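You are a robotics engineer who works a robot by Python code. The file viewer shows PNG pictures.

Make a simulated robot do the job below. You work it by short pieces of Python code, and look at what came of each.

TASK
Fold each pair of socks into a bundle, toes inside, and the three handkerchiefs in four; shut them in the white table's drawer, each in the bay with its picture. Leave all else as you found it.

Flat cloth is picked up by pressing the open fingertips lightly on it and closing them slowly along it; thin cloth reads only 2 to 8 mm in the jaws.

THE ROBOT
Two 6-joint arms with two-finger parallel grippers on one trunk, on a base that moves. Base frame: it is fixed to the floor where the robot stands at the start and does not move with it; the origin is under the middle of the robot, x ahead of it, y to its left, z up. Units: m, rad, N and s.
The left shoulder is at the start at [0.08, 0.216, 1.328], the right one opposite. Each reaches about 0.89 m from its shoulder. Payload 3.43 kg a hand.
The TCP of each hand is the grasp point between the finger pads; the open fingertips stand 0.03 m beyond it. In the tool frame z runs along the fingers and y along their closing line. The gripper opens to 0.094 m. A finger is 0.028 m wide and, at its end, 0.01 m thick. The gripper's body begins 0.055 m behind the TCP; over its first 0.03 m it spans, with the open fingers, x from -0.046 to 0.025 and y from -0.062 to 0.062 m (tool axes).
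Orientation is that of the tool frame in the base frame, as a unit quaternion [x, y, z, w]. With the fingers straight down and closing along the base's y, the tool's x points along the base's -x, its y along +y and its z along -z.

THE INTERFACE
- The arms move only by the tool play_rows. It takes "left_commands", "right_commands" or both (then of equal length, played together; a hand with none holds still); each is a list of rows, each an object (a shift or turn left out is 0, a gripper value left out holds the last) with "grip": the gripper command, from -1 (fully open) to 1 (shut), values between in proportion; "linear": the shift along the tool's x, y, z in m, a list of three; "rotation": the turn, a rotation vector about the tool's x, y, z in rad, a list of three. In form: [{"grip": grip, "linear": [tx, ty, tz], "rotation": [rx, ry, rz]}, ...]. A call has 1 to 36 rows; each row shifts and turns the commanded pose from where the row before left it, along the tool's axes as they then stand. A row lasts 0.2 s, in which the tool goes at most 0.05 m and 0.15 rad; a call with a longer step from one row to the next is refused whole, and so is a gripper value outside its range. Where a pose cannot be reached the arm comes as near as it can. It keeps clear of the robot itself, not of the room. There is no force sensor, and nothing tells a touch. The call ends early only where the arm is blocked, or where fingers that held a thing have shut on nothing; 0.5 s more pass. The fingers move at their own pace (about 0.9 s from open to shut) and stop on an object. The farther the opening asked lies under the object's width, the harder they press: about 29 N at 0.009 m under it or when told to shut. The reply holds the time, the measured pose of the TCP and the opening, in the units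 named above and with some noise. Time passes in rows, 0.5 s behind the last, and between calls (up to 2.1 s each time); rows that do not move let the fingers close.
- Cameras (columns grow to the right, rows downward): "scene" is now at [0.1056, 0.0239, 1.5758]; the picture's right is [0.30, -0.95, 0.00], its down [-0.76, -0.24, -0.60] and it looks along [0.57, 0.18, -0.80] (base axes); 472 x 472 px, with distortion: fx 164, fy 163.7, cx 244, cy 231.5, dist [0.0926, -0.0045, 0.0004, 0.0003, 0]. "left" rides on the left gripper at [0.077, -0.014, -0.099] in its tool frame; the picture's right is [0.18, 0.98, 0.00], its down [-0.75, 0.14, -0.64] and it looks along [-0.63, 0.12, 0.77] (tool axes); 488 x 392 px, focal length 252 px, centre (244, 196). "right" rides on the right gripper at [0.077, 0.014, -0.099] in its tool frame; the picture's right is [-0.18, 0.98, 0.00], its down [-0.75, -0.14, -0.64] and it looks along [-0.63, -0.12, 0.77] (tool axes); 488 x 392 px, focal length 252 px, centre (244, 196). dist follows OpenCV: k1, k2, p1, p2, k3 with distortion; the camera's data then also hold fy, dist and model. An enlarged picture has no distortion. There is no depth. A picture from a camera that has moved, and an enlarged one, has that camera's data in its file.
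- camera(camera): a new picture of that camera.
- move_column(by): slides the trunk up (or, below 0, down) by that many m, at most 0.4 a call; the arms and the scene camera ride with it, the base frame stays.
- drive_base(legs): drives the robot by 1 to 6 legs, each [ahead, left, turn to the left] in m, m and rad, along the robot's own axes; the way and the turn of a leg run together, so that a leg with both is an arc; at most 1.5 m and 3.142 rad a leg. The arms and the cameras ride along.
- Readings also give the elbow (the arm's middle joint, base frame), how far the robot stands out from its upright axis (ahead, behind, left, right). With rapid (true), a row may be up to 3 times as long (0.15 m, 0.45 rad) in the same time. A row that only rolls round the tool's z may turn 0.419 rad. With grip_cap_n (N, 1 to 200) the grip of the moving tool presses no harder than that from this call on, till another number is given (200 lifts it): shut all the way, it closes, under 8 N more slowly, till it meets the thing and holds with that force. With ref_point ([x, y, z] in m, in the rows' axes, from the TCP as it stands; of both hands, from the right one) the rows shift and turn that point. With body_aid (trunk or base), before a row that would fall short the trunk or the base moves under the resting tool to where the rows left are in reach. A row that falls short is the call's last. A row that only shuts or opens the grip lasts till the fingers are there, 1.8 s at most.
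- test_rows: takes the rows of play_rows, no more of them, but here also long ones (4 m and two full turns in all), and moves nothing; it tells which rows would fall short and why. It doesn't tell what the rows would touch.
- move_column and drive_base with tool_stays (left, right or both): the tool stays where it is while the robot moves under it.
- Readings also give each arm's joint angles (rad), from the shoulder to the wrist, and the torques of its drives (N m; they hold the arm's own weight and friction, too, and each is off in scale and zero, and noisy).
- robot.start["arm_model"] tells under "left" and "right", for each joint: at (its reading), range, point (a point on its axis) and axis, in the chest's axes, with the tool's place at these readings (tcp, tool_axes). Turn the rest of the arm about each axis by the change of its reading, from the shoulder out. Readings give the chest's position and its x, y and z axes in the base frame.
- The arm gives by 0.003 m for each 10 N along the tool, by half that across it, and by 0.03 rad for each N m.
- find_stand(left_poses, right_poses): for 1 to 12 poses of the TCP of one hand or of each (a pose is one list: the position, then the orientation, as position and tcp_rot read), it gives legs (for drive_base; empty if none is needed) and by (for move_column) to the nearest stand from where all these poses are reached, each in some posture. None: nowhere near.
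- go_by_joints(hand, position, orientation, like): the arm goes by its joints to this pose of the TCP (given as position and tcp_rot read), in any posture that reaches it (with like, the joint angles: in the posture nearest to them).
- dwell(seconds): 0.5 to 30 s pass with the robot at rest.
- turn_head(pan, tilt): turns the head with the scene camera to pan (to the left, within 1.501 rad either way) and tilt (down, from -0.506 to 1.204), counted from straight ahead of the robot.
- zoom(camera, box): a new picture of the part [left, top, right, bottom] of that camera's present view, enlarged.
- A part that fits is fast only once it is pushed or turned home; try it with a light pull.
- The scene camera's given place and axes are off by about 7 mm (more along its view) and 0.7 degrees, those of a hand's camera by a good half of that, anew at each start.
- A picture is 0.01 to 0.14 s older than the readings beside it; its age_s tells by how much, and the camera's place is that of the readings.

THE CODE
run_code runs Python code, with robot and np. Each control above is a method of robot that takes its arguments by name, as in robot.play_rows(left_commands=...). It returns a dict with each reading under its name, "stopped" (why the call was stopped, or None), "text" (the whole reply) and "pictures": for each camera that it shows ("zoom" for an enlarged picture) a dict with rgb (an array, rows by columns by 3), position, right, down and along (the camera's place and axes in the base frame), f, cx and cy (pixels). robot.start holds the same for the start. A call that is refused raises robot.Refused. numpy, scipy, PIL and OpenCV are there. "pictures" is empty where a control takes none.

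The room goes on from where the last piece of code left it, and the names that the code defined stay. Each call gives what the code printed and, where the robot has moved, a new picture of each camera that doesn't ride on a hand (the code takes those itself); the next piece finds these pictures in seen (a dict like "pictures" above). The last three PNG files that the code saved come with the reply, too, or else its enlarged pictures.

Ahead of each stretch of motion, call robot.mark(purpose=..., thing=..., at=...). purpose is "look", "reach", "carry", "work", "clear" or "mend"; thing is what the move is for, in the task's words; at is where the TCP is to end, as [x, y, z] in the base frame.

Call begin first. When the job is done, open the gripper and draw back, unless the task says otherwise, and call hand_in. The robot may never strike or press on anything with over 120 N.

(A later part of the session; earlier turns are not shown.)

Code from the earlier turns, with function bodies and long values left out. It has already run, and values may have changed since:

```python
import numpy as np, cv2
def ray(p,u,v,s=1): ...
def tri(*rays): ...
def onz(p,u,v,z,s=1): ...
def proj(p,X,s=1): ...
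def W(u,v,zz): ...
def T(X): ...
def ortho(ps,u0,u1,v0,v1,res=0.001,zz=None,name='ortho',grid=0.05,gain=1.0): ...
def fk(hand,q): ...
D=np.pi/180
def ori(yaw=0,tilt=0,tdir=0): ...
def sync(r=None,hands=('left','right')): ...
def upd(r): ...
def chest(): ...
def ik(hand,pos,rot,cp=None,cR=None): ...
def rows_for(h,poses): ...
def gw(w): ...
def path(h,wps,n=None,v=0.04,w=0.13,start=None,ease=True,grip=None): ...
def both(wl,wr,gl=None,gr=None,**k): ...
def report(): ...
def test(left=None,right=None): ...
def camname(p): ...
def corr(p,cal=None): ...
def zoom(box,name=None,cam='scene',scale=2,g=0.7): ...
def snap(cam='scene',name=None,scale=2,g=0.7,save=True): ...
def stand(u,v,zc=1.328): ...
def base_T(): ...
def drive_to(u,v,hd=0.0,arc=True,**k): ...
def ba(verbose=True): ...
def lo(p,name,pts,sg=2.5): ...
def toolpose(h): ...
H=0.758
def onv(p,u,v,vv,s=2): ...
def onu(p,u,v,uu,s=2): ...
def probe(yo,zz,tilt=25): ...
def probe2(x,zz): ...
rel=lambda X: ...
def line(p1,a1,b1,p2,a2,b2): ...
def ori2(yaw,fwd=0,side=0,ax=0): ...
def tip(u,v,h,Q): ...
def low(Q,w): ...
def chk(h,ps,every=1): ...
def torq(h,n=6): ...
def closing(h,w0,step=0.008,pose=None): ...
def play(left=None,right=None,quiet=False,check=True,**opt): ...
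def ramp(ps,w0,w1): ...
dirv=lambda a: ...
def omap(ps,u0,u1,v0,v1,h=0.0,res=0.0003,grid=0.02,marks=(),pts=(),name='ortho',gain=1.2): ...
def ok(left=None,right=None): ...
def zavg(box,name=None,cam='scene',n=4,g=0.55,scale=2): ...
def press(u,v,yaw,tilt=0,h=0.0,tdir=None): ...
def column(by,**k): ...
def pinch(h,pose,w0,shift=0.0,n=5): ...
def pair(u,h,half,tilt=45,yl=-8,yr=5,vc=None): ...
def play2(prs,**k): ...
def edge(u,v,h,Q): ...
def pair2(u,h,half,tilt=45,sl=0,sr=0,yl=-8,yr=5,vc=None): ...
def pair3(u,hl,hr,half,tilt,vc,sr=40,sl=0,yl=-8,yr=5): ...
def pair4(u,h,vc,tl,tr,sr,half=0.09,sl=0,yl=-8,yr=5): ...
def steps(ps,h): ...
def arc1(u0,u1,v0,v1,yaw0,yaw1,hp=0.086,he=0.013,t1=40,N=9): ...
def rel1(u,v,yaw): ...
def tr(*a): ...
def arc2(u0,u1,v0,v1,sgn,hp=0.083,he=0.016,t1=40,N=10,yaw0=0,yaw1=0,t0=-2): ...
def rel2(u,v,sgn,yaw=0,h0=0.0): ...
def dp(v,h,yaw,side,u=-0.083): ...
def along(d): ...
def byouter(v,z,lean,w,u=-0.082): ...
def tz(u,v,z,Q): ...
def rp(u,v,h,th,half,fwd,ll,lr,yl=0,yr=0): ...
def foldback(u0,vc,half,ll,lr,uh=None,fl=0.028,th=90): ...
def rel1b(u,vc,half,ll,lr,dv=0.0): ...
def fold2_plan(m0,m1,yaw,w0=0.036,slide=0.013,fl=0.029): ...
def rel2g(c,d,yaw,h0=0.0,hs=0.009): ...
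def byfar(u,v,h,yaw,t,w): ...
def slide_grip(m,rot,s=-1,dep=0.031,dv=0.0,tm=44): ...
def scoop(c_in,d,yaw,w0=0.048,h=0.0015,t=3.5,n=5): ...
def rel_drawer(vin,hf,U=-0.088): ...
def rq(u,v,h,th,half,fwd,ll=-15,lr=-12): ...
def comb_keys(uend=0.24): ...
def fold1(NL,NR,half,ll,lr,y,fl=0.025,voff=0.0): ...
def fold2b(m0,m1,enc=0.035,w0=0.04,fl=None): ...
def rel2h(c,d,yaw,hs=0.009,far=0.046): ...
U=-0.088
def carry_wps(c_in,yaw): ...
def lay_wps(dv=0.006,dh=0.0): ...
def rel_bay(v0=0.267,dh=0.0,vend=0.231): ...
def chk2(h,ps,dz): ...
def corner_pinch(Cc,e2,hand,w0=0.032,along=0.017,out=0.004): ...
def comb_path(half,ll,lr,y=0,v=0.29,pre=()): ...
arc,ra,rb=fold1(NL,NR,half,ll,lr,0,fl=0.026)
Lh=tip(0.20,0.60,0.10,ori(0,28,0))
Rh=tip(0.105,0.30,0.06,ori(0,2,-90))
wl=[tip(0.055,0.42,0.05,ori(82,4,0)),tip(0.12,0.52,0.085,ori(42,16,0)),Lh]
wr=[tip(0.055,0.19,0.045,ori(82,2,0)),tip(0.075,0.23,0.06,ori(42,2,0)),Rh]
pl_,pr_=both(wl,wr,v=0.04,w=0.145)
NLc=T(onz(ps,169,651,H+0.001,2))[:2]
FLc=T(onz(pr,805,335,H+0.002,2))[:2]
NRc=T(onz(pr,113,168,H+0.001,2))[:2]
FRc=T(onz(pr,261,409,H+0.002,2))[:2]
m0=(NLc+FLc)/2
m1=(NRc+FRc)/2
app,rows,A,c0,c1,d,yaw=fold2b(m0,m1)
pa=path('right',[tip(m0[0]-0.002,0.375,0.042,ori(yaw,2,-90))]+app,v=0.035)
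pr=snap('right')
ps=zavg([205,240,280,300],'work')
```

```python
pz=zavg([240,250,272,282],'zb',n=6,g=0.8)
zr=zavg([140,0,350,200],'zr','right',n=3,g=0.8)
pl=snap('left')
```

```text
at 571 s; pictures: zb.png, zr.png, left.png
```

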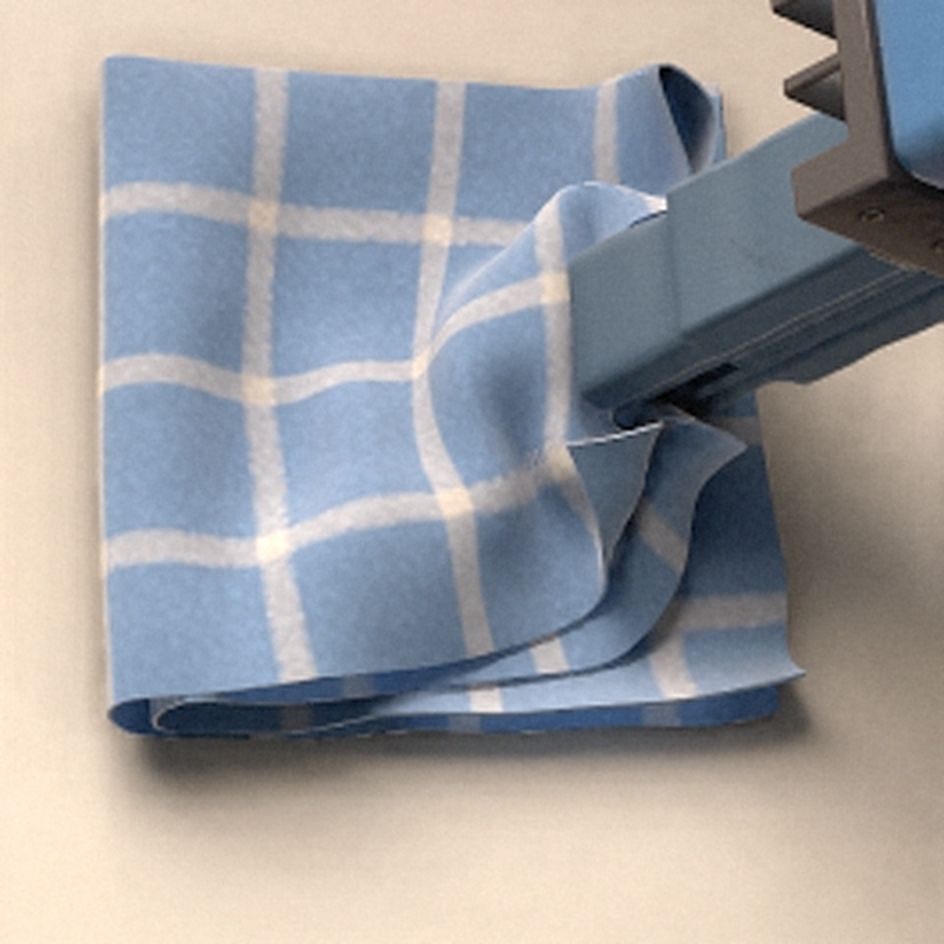

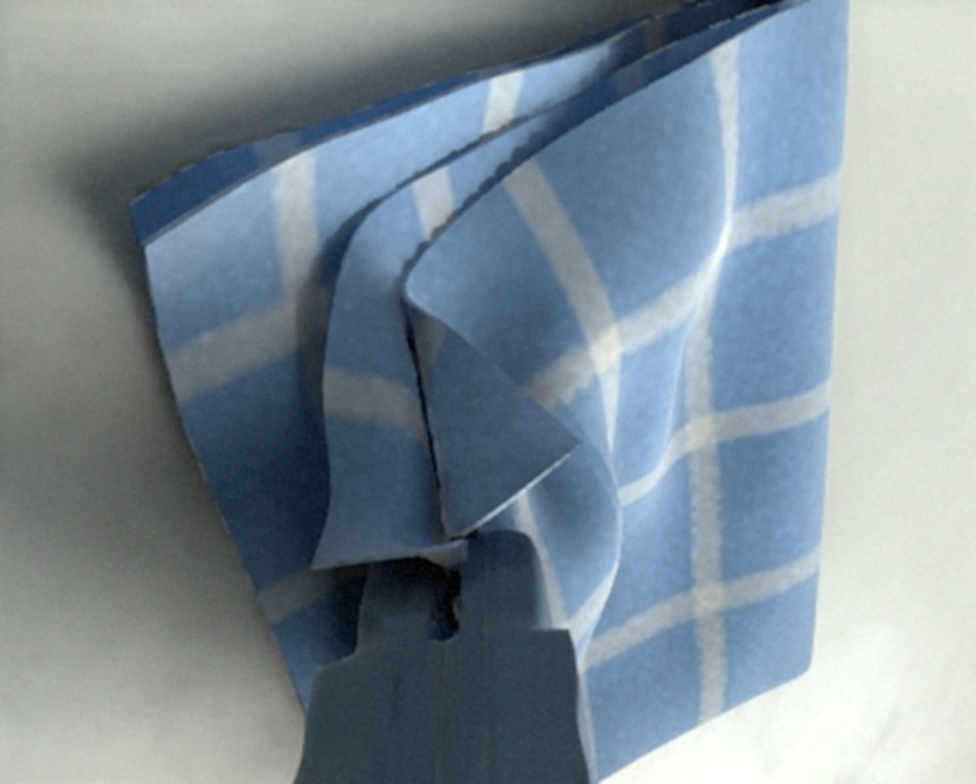

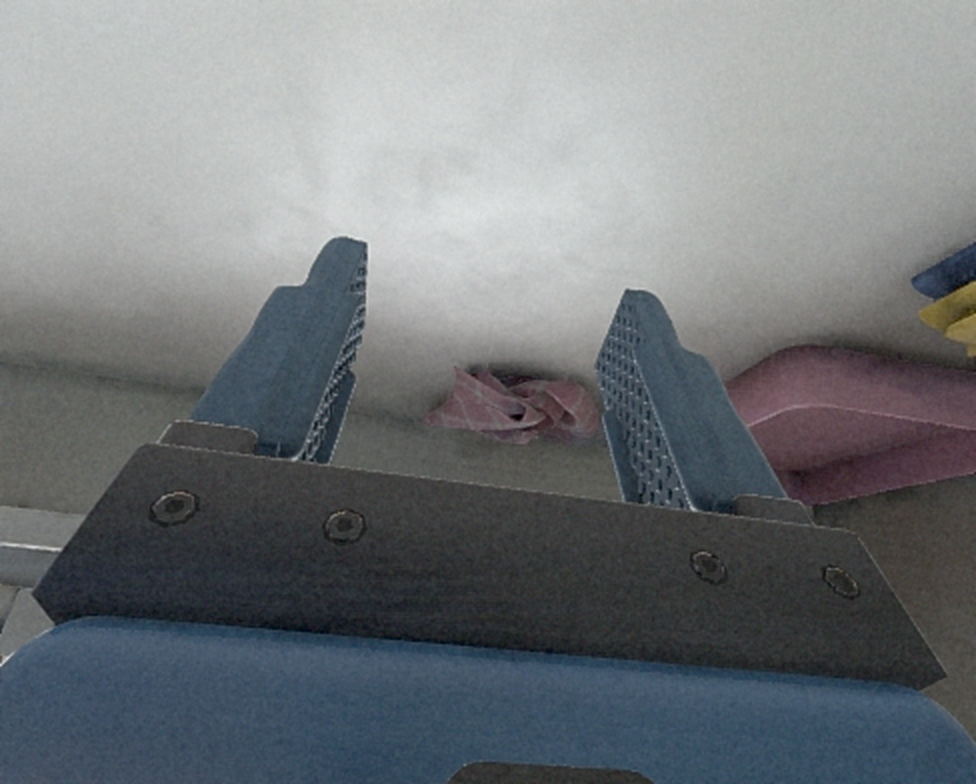

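```python
c2=c1+np.array([-0.016,-0.002])
az=np.degrees(np.arctan2(d[1],d[0]))
pa=[[*tip(*(c1+(c2-c1)*f),0.016,ori(yaw,40,az+180)),None] for f in (0.5,1.0)]
rr=rel2h(c2,d,yaw)
rr[-1]=[*tip(0.113,0.153,0.04,ori(yaw,3,az+180)),gw(0.049)]
robot.mark(purpose='work',thing='blue handkerchief',at=list(rr[-1][0]))
print(steps(pa+rr,'right'))
play(right=pa+rr)
pr=snap('right'); ps=zavg([225,240,280,290],'work')
```

```text
(np.float64(0.024572671240434756), 0.1396263401595464)
left T [0.1861 0.6003 0.8841] err mm [ 0.2  0.3 -0.4] rot 0.008 w 0.07 q [0.22, 0.175, 0.0, 1.787, 0.105, -1.482, -0.201] tq [-0.86, 12.44, -0.09, 6.9, 0.06, 0.48, 0.06]
right T [0.1143 0.1502 0.8286] err mm [ 1.2 -1.2  0.6] rot 0.009 w 0.0484 q [-0.141, 0.199, 0.0, 1.655, 0.051, -1.84, 0.126] tq [-0.11, 10.06, -0.43, 5.14, 0.08, 0.19, 0.02]
t 574.0 chest [-0.3869  0.2936  1.3283] hd 0.004 stopped None
at 574 s; pictures: scene, right.png, work.png
```

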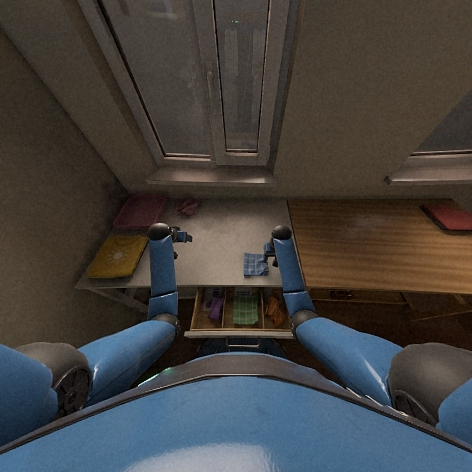

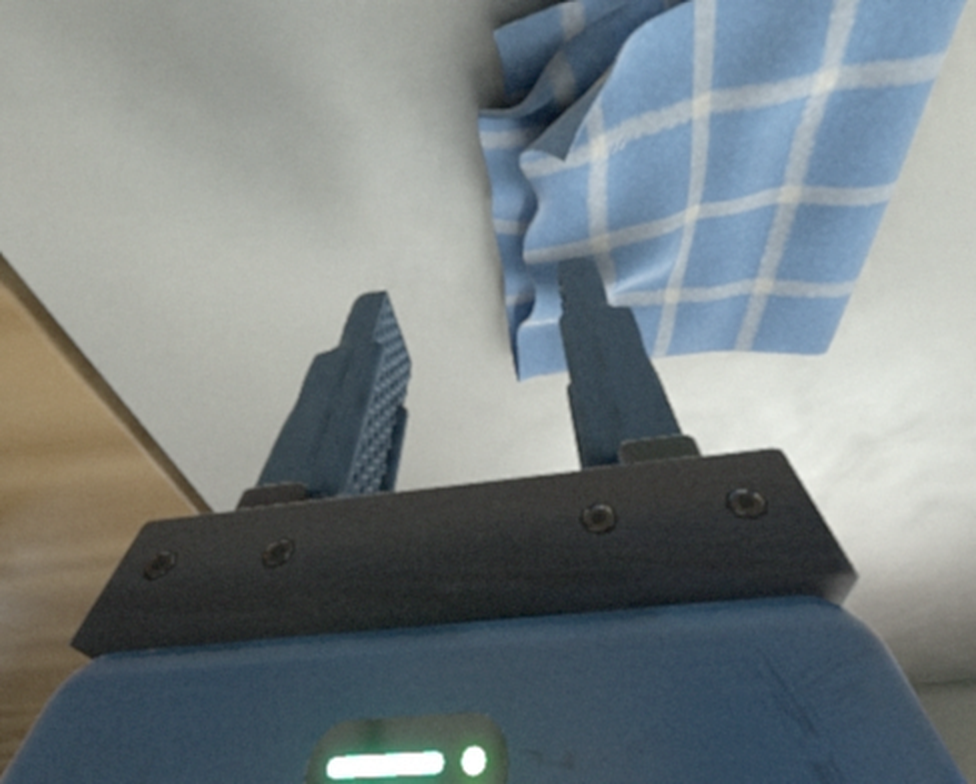

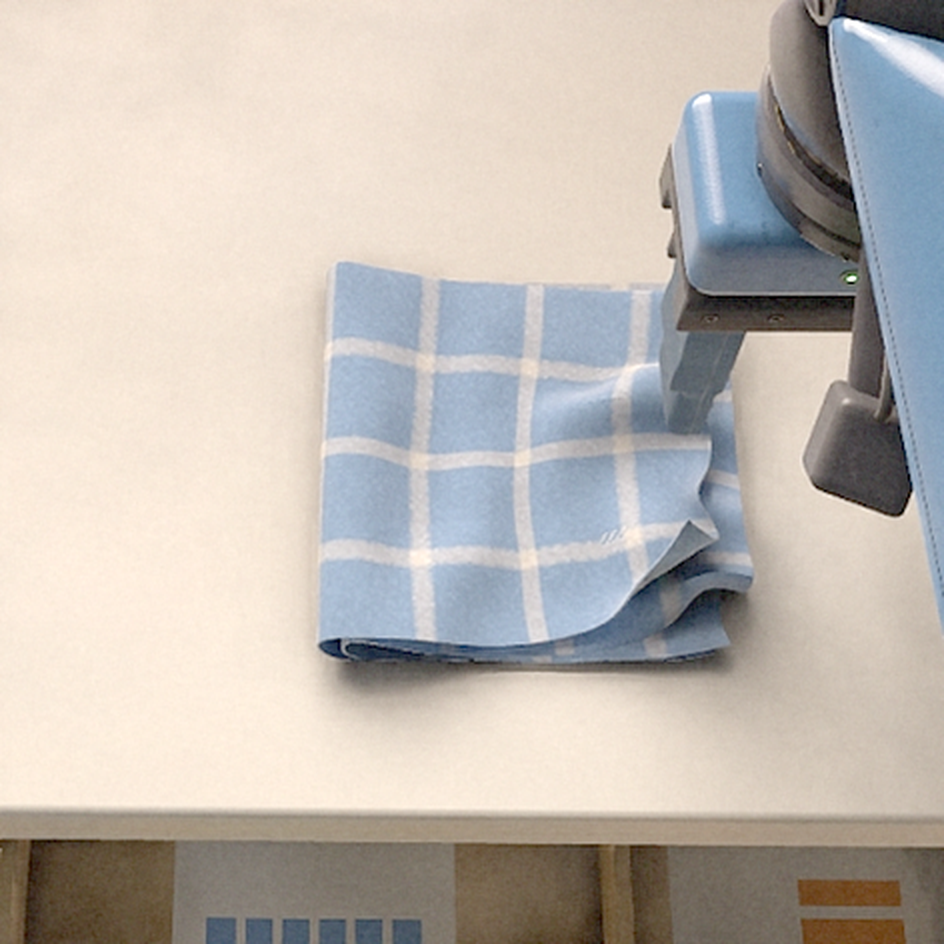

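```python
print(tr((pr,565,158),(ps,692,521)),tr((pr,479,111),(ps,748,588)),tr((pr,495,30),(ps,729,648)))
Q=ori(yaw,0,0); off=0.0295
F=lambda u,v,h: tip(u,v-off,h,Q)   # inner finger's place
robot.mark(purpose='work',thing='blue handkerchief',at=list(F(0.068,0.178,0.004)[0]))
pa=path('right',[F(0.116,0.198,0.025),F(0.112,0.2,0.012),F(0.09,0.19,0.0095),F(0.068,0.178,0.009)],v=0.014)
pa+=[[*F(0.068,0.178,0.003),None]]*6+[[*F(0.068,0.178,0.012),None]]
pa+=path('right',[F(0.08,0.18,0.032),F(0.11,0.185,0.04)],start=pa[-1][:2],v=0.025)
play(right=pa)
pr=snap('right'); ps=zavg([225,240,280,290],'work')
```

```text
(array([0.074, 0.179, 0.795]), 0.0003) (array([0.066, 0.16 , 0.764]), 0.0003) (array([0.048, 0.167, 0.763]), 0.0005)
left T [0.1861 0.6005 0.8841] err mm [ 0.1  0.5 -0.4] rot 0.008 w 0.07 q [0.22, 0.175, 0.0, 1.787, 0.103, -1.482, -0.201] tq [-0.79, 12.4, -0.12, 6.85, 0.08, 0.48, 0.06]
right T [0.1111 0.1548 0.8293] err mm [ 1.1 -0.7  1.3] rot 0.007 w 0.0484 q [-0.18, 0.201, 0.0, 1.656, -0.007, -1.854, 0.15] tq [-0.26, 9.56, -0.33, 4.95, -0.03, 0.15, 0.02]
t 578.3 chest [-0.3869  0.2937  1.3283] hd 0.004 stopped None
at 578 s; pictures: scene, right.png, work.png
```

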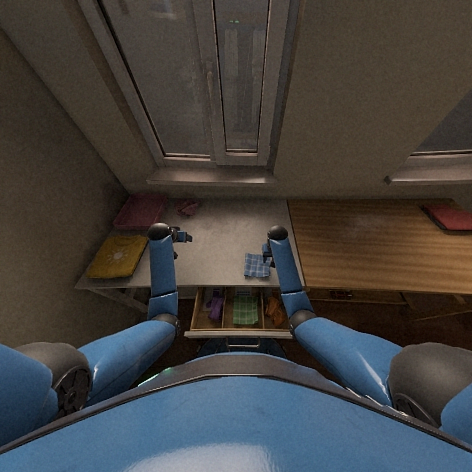

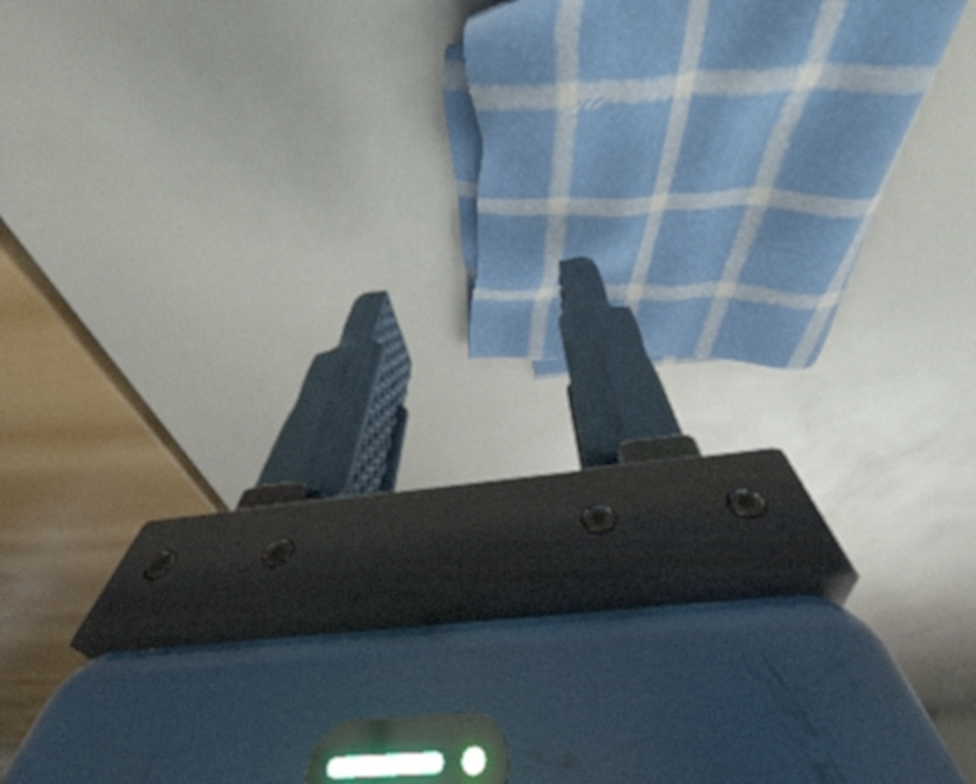

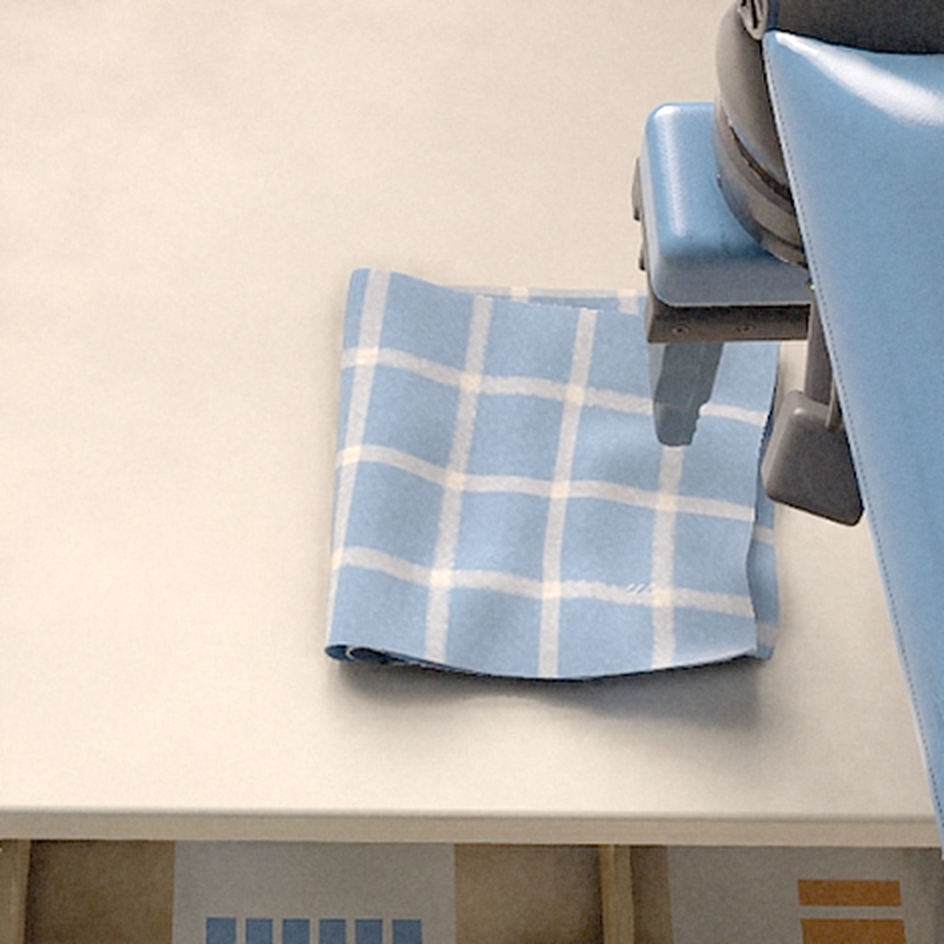

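```python
print('lower FR',T(onz(pr,535,377,H+0.002,2)),'top FR',tr((pr,470,357),(ps,780,325)),T(onz(pr,470,357,H+0.004,2)))
print('third NR',tr((pr,446,47),(ps,772,658)),'top NR',tr((pr,466,20),(ps,757,653)))
print('top pts',tr((pr,559,207),(ps,670,500)),tr((pr,567,97),(ps,664,595)),tr((pr,659,202),(ps,563,490)),tr((pr,762,196),(ps,455,481)),tr((pr,633,293),(ps,577,396)),tr((pr,686,83),(ps,553,590)),tr((pr,810,77),(ps,441,578)))
f=omap([pr],0.02,0.2,0.12,0.32,0.004)
```

```text
lower FR [0.1669 0.1682 0.76  ] top FR (array([0.165, 0.139, 0.742]), 0.0008) [0.151  0.1428 0.762 ]
third NR (array([0.047, 0.153, 0.757]), 0.0004) top NR (array([0.04 , 0.161, 0.777]), 0.0004)
top pts (array([0.092, 0.182, 0.768]), 0.0004) (array([0.062, 0.186, 0.768]), 0.0004) (array([0.096, 0.214, 0.766]), 0.0003) (array([0.1  , 0.247, 0.764]), 0.0004) (array([0.13 , 0.208, 0.763]), 0.0006) (array([0.063, 0.219, 0.767]), 0.0004) (array([0.067, 0.252, 0.767]), 0.0004)
at 578 s; pictures: ortho.png
```

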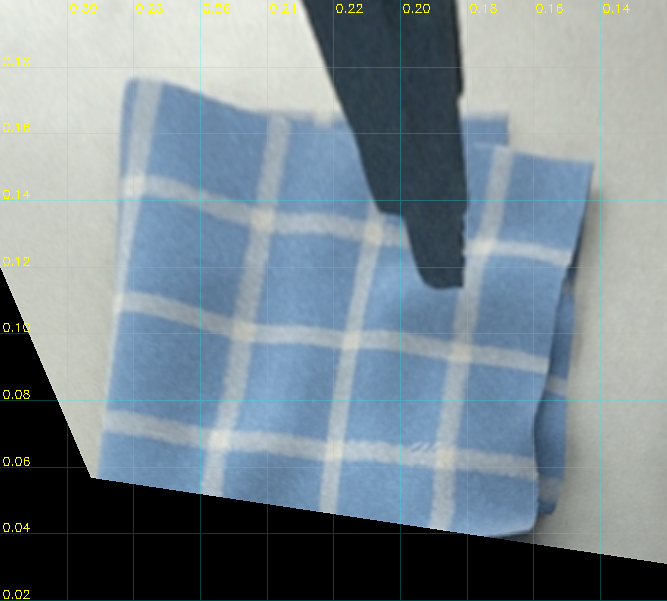

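```python
def FO(u,v,h,yw,t=6,w=0.04):
    """outer (right) finger's middle at u,v,h"""
    Q=ori(yw,t,90+yw); y=Q.apply([0,1,0]); p=W(u,v,H+h)+y*(w/2+0.005)
    return (p-0.03*Q.apply([0,0,1]),Q)
robot.mark(purpose='mend',thing='blue handkerchief',at=list(FO(0.15,0.171,0.003,-1)[0]))
pa=path('right',[FO(0.132,0.146,0.022,-7),FO(0.135,0.1495,0.008,-8),FO(0.135,0.1495,0.001,-8)],v=0.014,grip=gw(0.04))
pa+=[[*FO(0.135,0.1495,0.001,-8),None]]
for f_,h in ((0.2,0.001),(0.4,0.001),(0.6,0.0012),(0.8,0.002),(1,0.003),(1,0.003)):
    pa.append([*FO(0.135+0.014*f_,0.1495+0.0225*f_,h,-8+7*f_),None])
pa.append([*FO(0.149,0.172,0.012,-1),None])
pa+=path('right',[tip(0.13,0.185,0.03,ori(-1,4,90)),tip(0.108,0.185,0.032,ori(-1,3.5,90))],start=pa[-1][:2],v=0.02,grip=gw(0.049))
print(steps(pa,'right'))
play(right=pa)
pr=snap('right'); ps=zavg([225,240,280,290],'work'); f=omap([pr],0.02,0.2,0.12,0.32,0.004)
```

```text
(np.float64(0.01602995018667193), 0.07840773751923139)
left T [0.1861 0.6005 0.8841] err mm [ 0.1  0.5 -0.4] rot 0.008 w 0.07 q [0.22, 0.175, 0.0, 1.787, 0.105, -1.482, -0.201] tq [-0.82, 12.19, -0.09, 6.98, 0.05, 0.5, 0.06]
right T [0.109  0.1821 0.8202] err mm [ 1.  -1.1  0.3] rot 0.009 w 0.0486 q [-0.215, 0.197, 0.0, 1.63, 0.056, -1.808, 0.246] tq [-0.37, 10.41, -0.06, 5.24, 0.03, 0.14, 0.05]
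t 582.1 chest [-0.3869  0.2938  1.3283] hd 0.004 stopped None
at 582 s; pictures: scene, right.png, work.png, ortho.png
```

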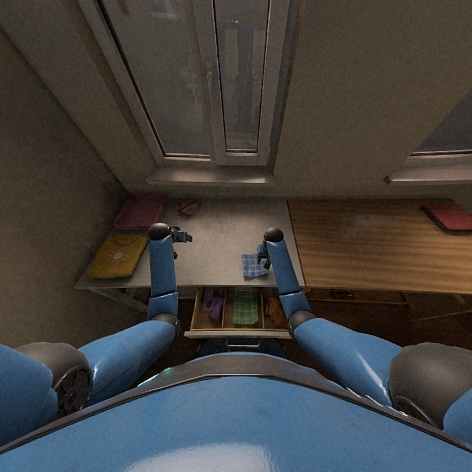

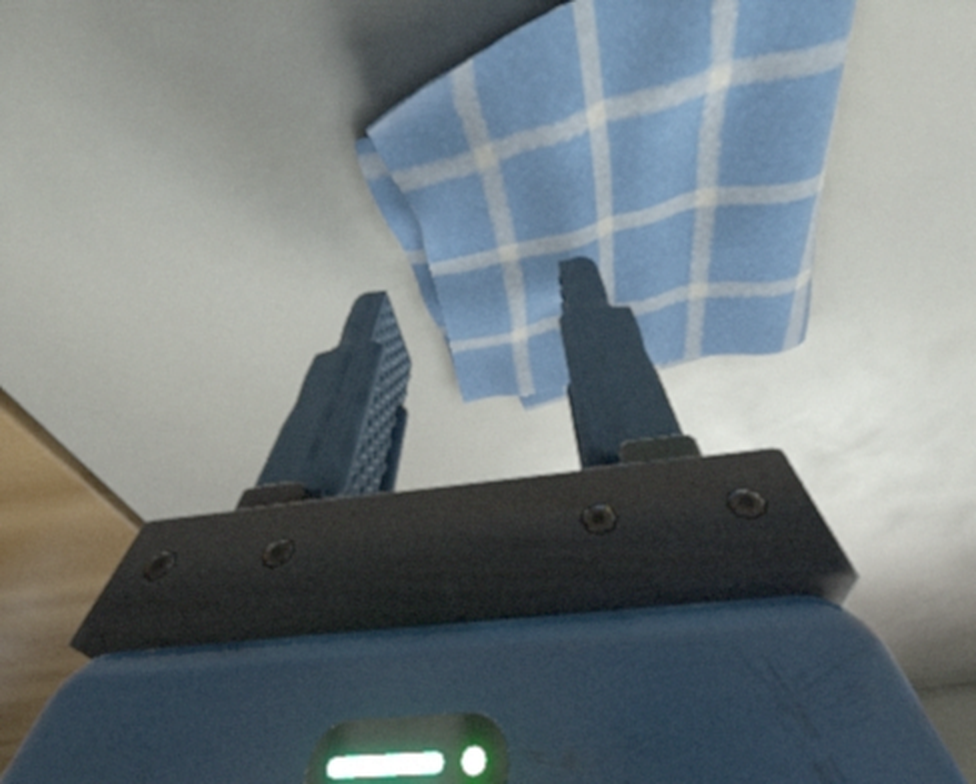

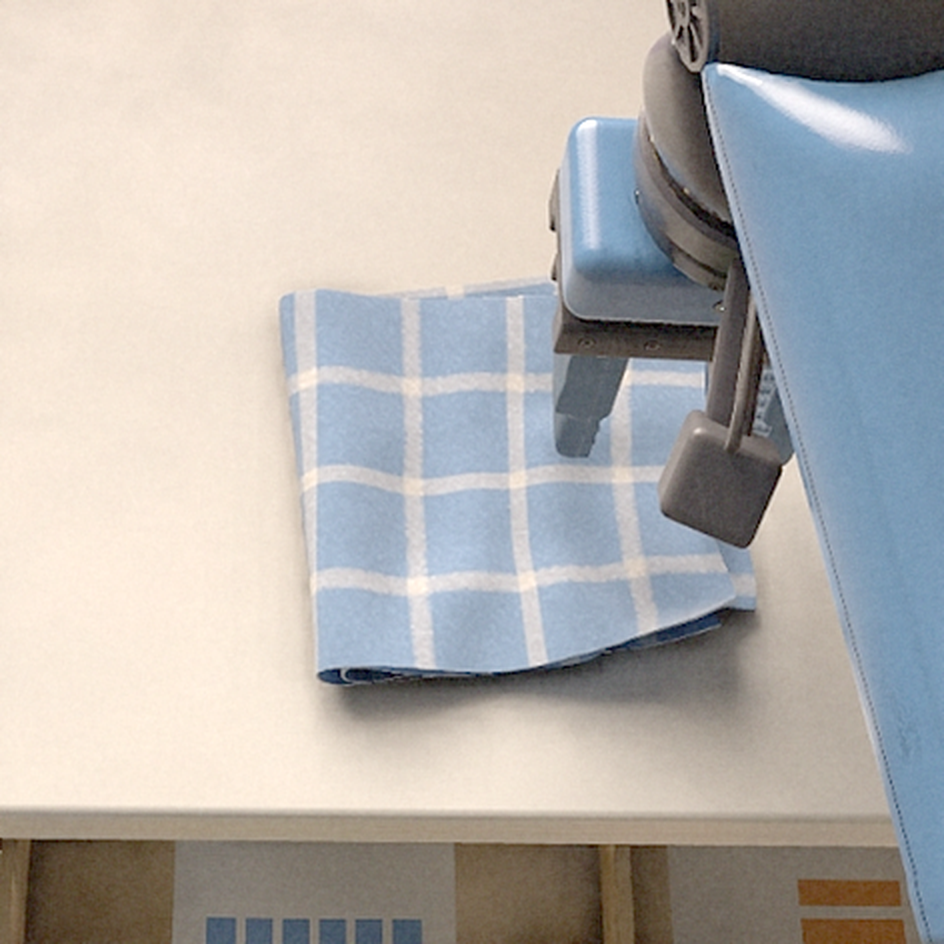

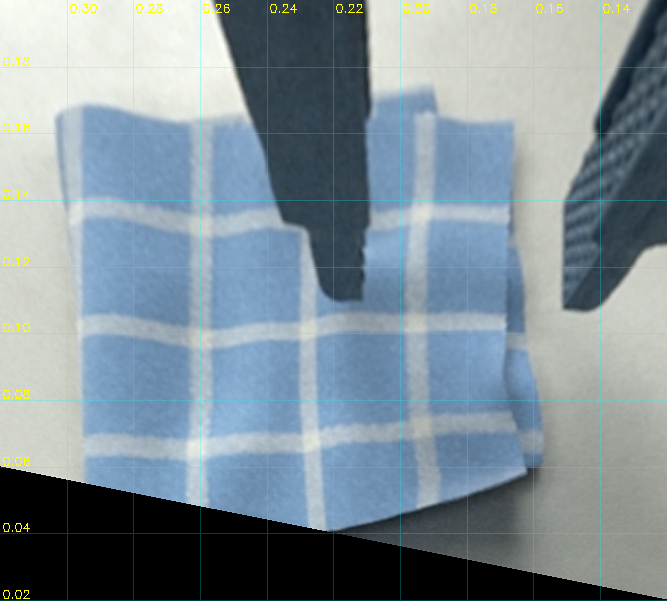

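```python
print('lower NR',T(onz(ps,720,626,H+0.002,2)),'lower FR',T(onz(pr,525,407,H+0.002,2)),'top FR',T(onz(pr,464,401,H+0.003,2)))
ci=np.array([0.126,0.1905]); dd=np.array([-np.sin(3*D),np.cos(3*D)])
app,rows,P=scoop(ci,dd,3,w0=0.034,h=0.0015,t=3.5,n=3)
robot.mark(purpose='mend',thing='blue handkerchief',at=list(rows[0][0]))
pa=path('right',app,v=0.014,grip=gw(0.034))
play(right=pa+rows)
play(right=path('right',[tip(0.125,0.192,0.02,ori(4,8,93)),tip(0.122,0.21,0.05,ori(6,14,96))],v=0.02))
pr=snap('right'); ps=zavg([225,240,280,290],'work')
```

```text
lower NR [0.0552 0.1682 0.76  ] lower FR [0.1744 0.1906 0.76  ] top FR [0.164  0.1662 0.761 ]
left T [0.1857 0.6004 0.8843] err mm [-0.2  0.4 -0.2] rot 0.008 w 0.07 q [0.22, 0.175, 0.0, 1.787, 0.103, -1.48, -0.201] tq [-0.84, 12.44, -0.1, 6.93, 0.06, 0.48, 0.04]
right T [0.1281 0.1824 0.7924] err mm [ 1.8 -0.8  3. ] rot 0.011 w 0.0018 q [-0.206, 0.246, 0.0, 1.477, 0.054, -1.705, 0.162] tq [-0.92, 8.9, 0.01, 3.74, 0.23, 0.21, 0.03]
t 585.0 chest [-0.3876  0.2937  1.3283] hd 0.004 stopped None
left T [0.1862 0.6004 0.8841] err mm [ 0.3  0.4 -0.4] rot 0.008 w 0.07 q [0.22, 0.175, 0.0, 1.787, 0.105, -1.482, -0.201] tq [-0.82, 12.29, -0.08, 6.88, 0.05, 0.48, 0.05]
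right T [0.1244 0.2023 0.8379] err mm [ 1.7 -0.5  0.8] rot 0.006 w 0.0018 q [-0.166, 0.253, 0.0, 1.593, 0.248, -1.822, 0.126] tq [-0.37, 11.06, -0.03, 5.26, 0.33, 0.16, 0.02]
t 586.2 chest [-0.3867  0.2938  1.3283] hd 0.004 stopped None
at 586 s; pictures: scene, right.png, work.png
```

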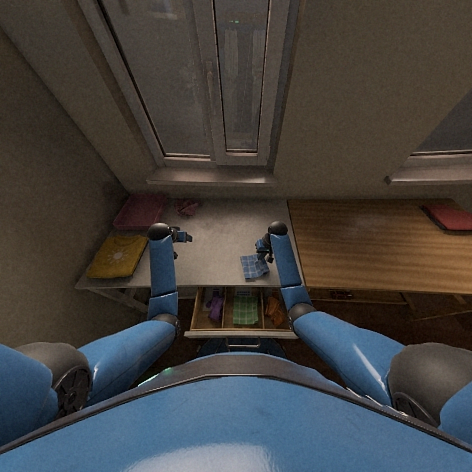

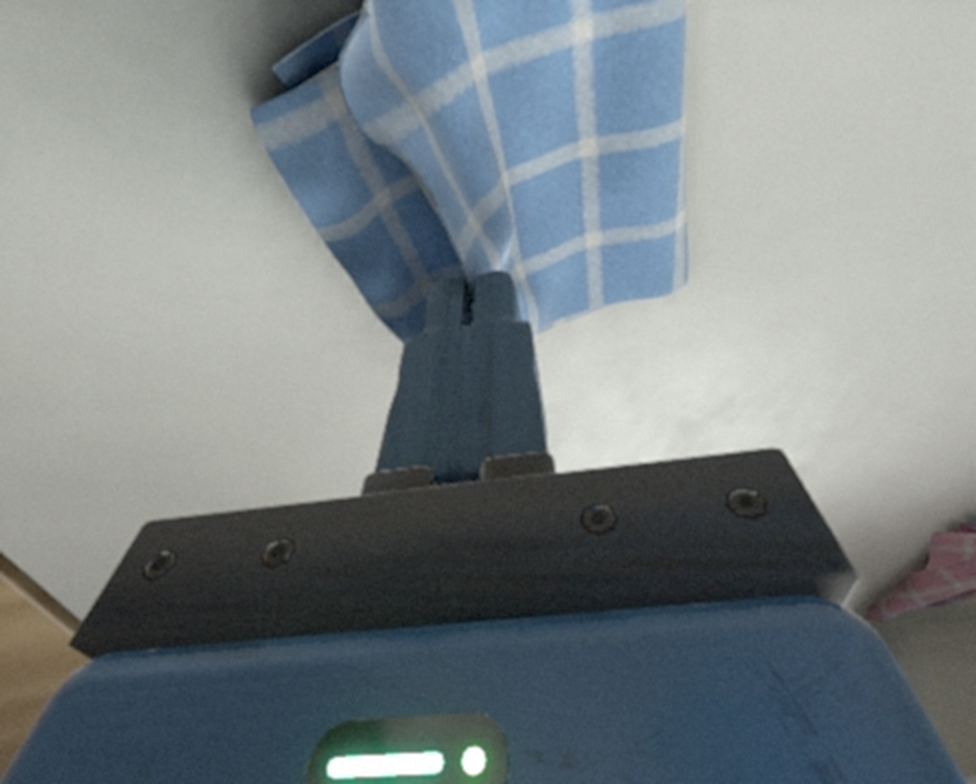

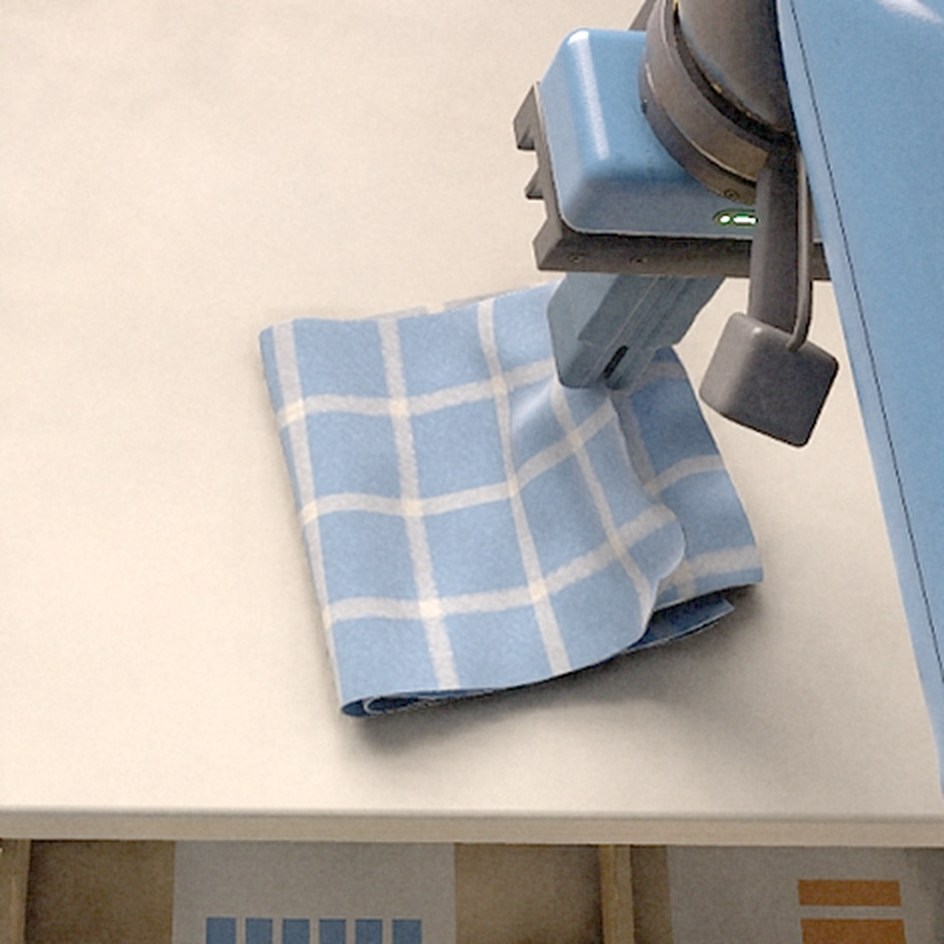

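```python
for nm,a,b in (('L3 NR',(252,110),(762,580)),('L3 s1',(265,140),(757,558)),('L3 s2',(322,234),(722,462)),('L3 s3',(375,311),(683,368)),('L2 NR',(272,70),(733,608)),('L3 x s2',(386,197),(652,485)),('L4 s3s2',(470,224),(574,438)),('spine far',(686,288),(261,333))):
    print(nm,tr((pr,*a),(ps,*b)),T(onz(ps,*b,H+0.004,2))[:2].round(4))
f=omap([ps],0.02,0.2,0.13,0.33,0.004)
```

```text
L3 NR (array([0.068, 0.156, 0.764]), 0.0009) [0.069  0.1547]
L3 s1 (array([0.077, 0.156, 0.76 ]), 0.0009) [0.076  0.1556]
L3 s2 (array([0.103, 0.166, 0.771]), 0.0009) [0.1074 0.1638]
L3 s3 (array([0.122, 0.179, 0.795]), 0.0005) [0.1395 0.1737]
L2 NR (array([0.059, 0.165, 0.764]), 0.0004) [0.06   0.1642]
L3 x s2 (array([0.093, 0.189, 0.777]), 0.0008) [0.0995 0.186 ]
L4 s3s2 (array([0.101, 0.212, 0.79 ]), 0.0001) [0.115  0.2093]
spine far (array([0.15 , 0.307, 0.766]), 0.0017) [0.1504 0.3074]
at 586 s; pictures: ortho.png
```

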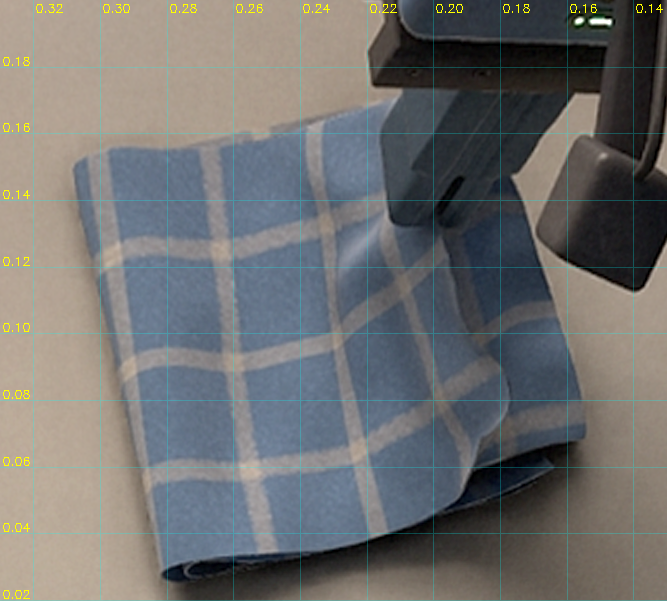

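```python
yw=15; cT=np.array([0.133,0.2005]); dd=np.array([-np.sin(yw*D),np.cos(yw*D)])
Pq=lambda s,h,l: tip(*(cT+s*dd),h,ori(yw,l,90+yw))
robot.mark(purpose='mend',thing='blue handkerchief',at=list(Pq(0,0.008,14)[0]))
pa=path('right',[tip(0.128,0.212,0.05,ori(11,17,101)),Pq(0.006,0.03,20),Pq(0.001,0.013,18),Pq(0,0.007,12)],v=0.014)
pa+=[[*Pq(0,0.006,7),None],[*Pq(0,0.006,3),None],[*Pq(0,0.0075,0),gw(0.03)],[*Pq(0.001,0.008,0),None],[*Pq(0.002,0.008,0),gw(0.06)],[*Pq(0.003,0.009,0),None],[*Pq(0.003,0.01,0),None],[*Pq(0.003,0.022,2),None]]
pa+=path('right',[tip(0.115,0.188,0.036,ori(yw,3.5,90+yw))],start=pa[-1][:2],v=0.02)
print(steps(pa,'right'))
play(right=pa)
pr=snap('right'); ps=zavg([225,240,280,290],'work'); f=omap([pr],0.02,0.2,0.12,0.32,0.004)
```

```text
(np.float64(0.014996579071292312), 0.08726646259971638)
left T [0.1859 0.6004 0.8842] err mm [ 0.   0.4 -0.3] rot 0.008 w 0.07 q [0.22, 0.175, 0.0, 1.787, 0.105, -1.482, -0.201] tq [-0.91, 12.32, -0.1, 6.96, 0.02, 0.5, 0.06]
right T [0.1158 0.1852 0.8248] err mm [ 0.3 -1.   0.9] rot 0.009 w 0.0596 q [-0.218, 0.229, 0.0, 1.602, 0.058, -1.827, -0.026] tq [0.11, 10.8, -0.04, 5.16, -0.03, 0.22, -0.01]
t 590.1 chest [-0.3872  0.2937  1.3283] hd 0.004 stopped None
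at 590 s; pictures: scene, right.png, work.png, ortho.png
```

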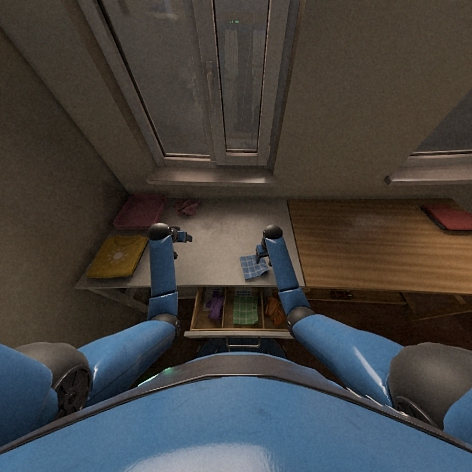

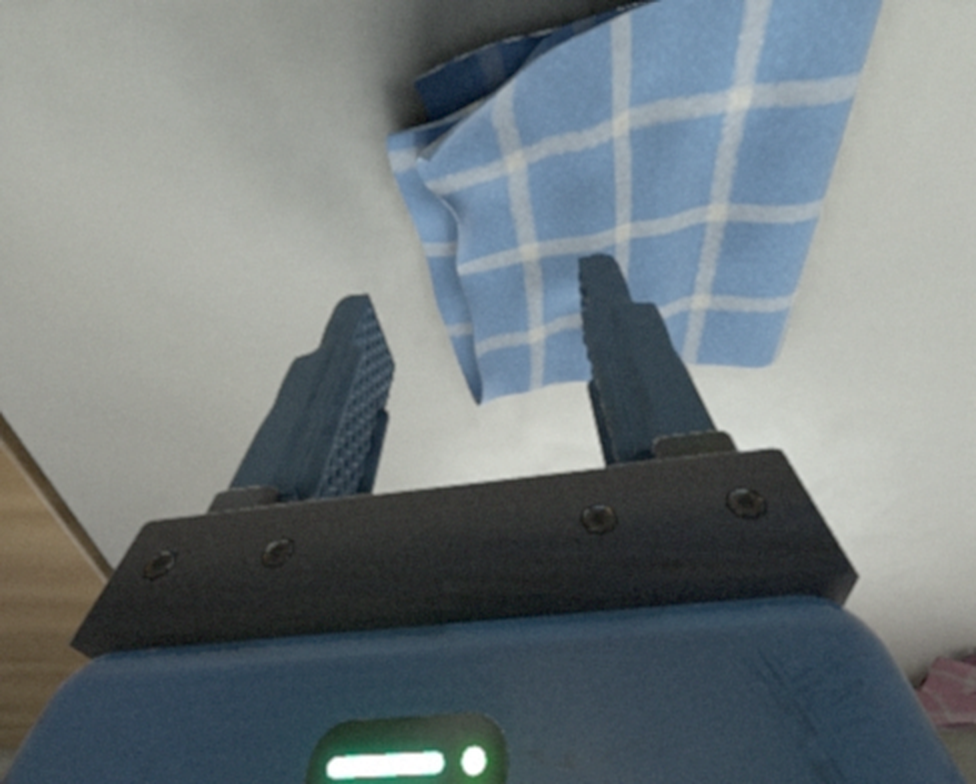

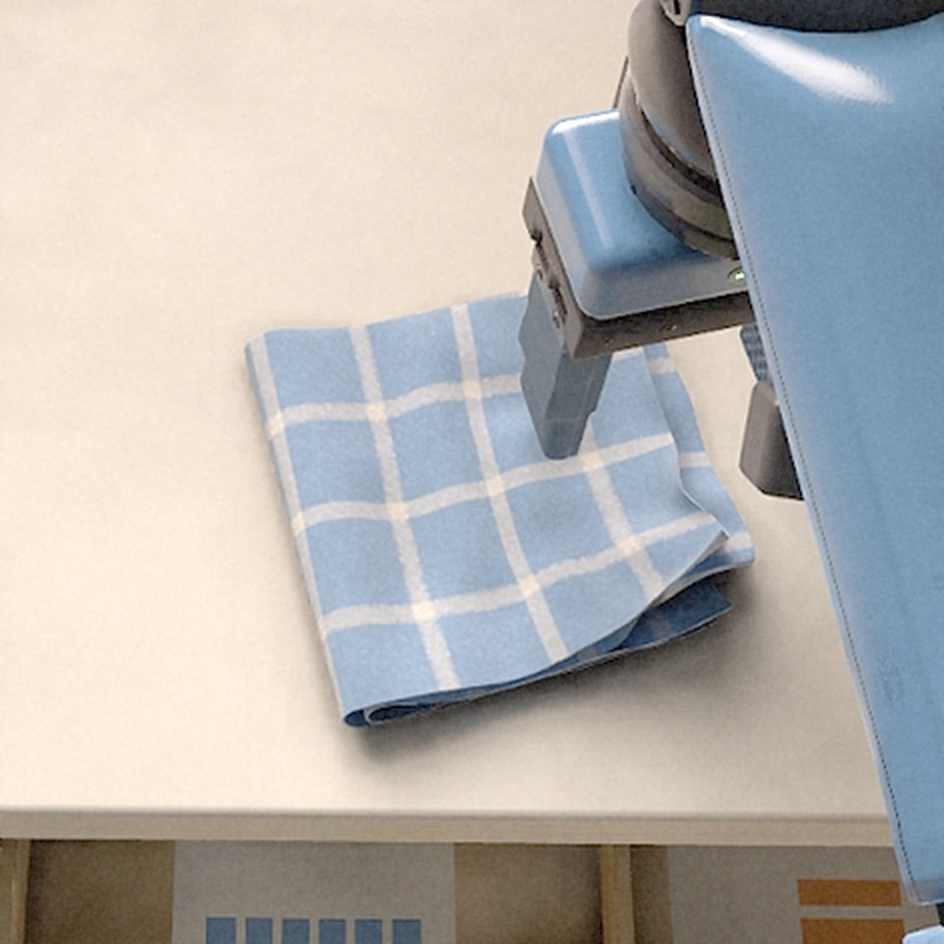

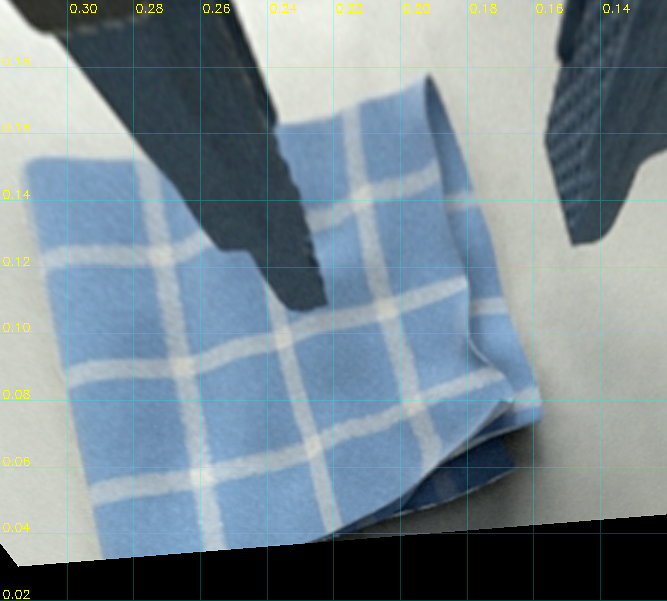

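```python
yw=18; dd=np.array([-np.sin(yw*D),np.cos(yw*D)]); c_in=np.array([0.105,0.2235])
app,rows,P=scoop(c_in,dd,yw,w0=0.059,n=6)
robot.mark(purpose='reach',thing='blue handkerchief',at=list(rows[0][0]))
pa=path('right',app,v=0.016)
print(steps(pa+rows,'right'))
play(right=pa+rows)
wp=[tip(c_in[0]-0.012,c_in[1]+0.004,0.035,ori(yw,8,90+yw)),tip(0.05,0.25,0.085,ori(yw*0.7,16,90+yw*0.7)),tip(-0.005,0.277,0.105,ori(yw*0.3,22,90+yw*0.3)),tip(-0.068,0.305,0.095,ori(0,26,90)),dp(0.334,0.028,0,28,U)]
robot.mark(purpose='carry',thing='blue handkerchief',at=list(dp(0.261,-0.087,0,21,U)[0]))
play(right=path('right',wp,v=0.028))
pr=snap('right'); ps=zavg([215,265,275,325],'work')
```

```text
(np.float64(0.014815223723054773), 0.03188770754855949)
left T [0.1857 0.6004 0.8843] err mm [-0.2  0.4 -0.2] rot 0.008 w 0.07 q [0.22, 0.175, 0.0, 1.787, 0.103, -1.48, -0.201] tq [-0.87, 12.33, -0.05, 6.95, 0.06, 0.47, 0.05]
right T [0.1091 0.2158 0.7921] err mm [ 1.9 -0.7  2.7] rot 0.011 w 0.0066 q [-0.29, 0.227, 0.0, 1.501, 0.054, -1.724, -0.014] tq [-1.06, 8.16, -0.17, 3.91, 0.31, 0.22, 0.06]
t 593.3 chest [-0.3875  0.2937  1.3283] hd 0.004 stopped None
left T [0.1861 0.6005 0.884 ] err mm [ 0.1  0.5 -0.5] rot 0.008 w 0.07 q [0.22, 0.175, 0.0, 1.787, 0.105, -1.482, -0.201] tq [-0.79, 12.27, -0.04, 6.85, 0.06, 0.49, 0.05]
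right T [-0.0874  0.3186  0.8117] err mm [ 0.6 -1.3 -0.8] rot 0.006 w 0.0062 q [-0.581, -0.258, 0.0, 2.023, 0.398, -1.485, 0.606] tq [0.39, 2.42, -0.24, 5.99, 0.48, 0.53, 0.03]
t 596.5 chest [-0.3869  0.2938  1.3283] hd 0.004 stopped None
at 597 s; pictures: scene, right.png, work.png
```

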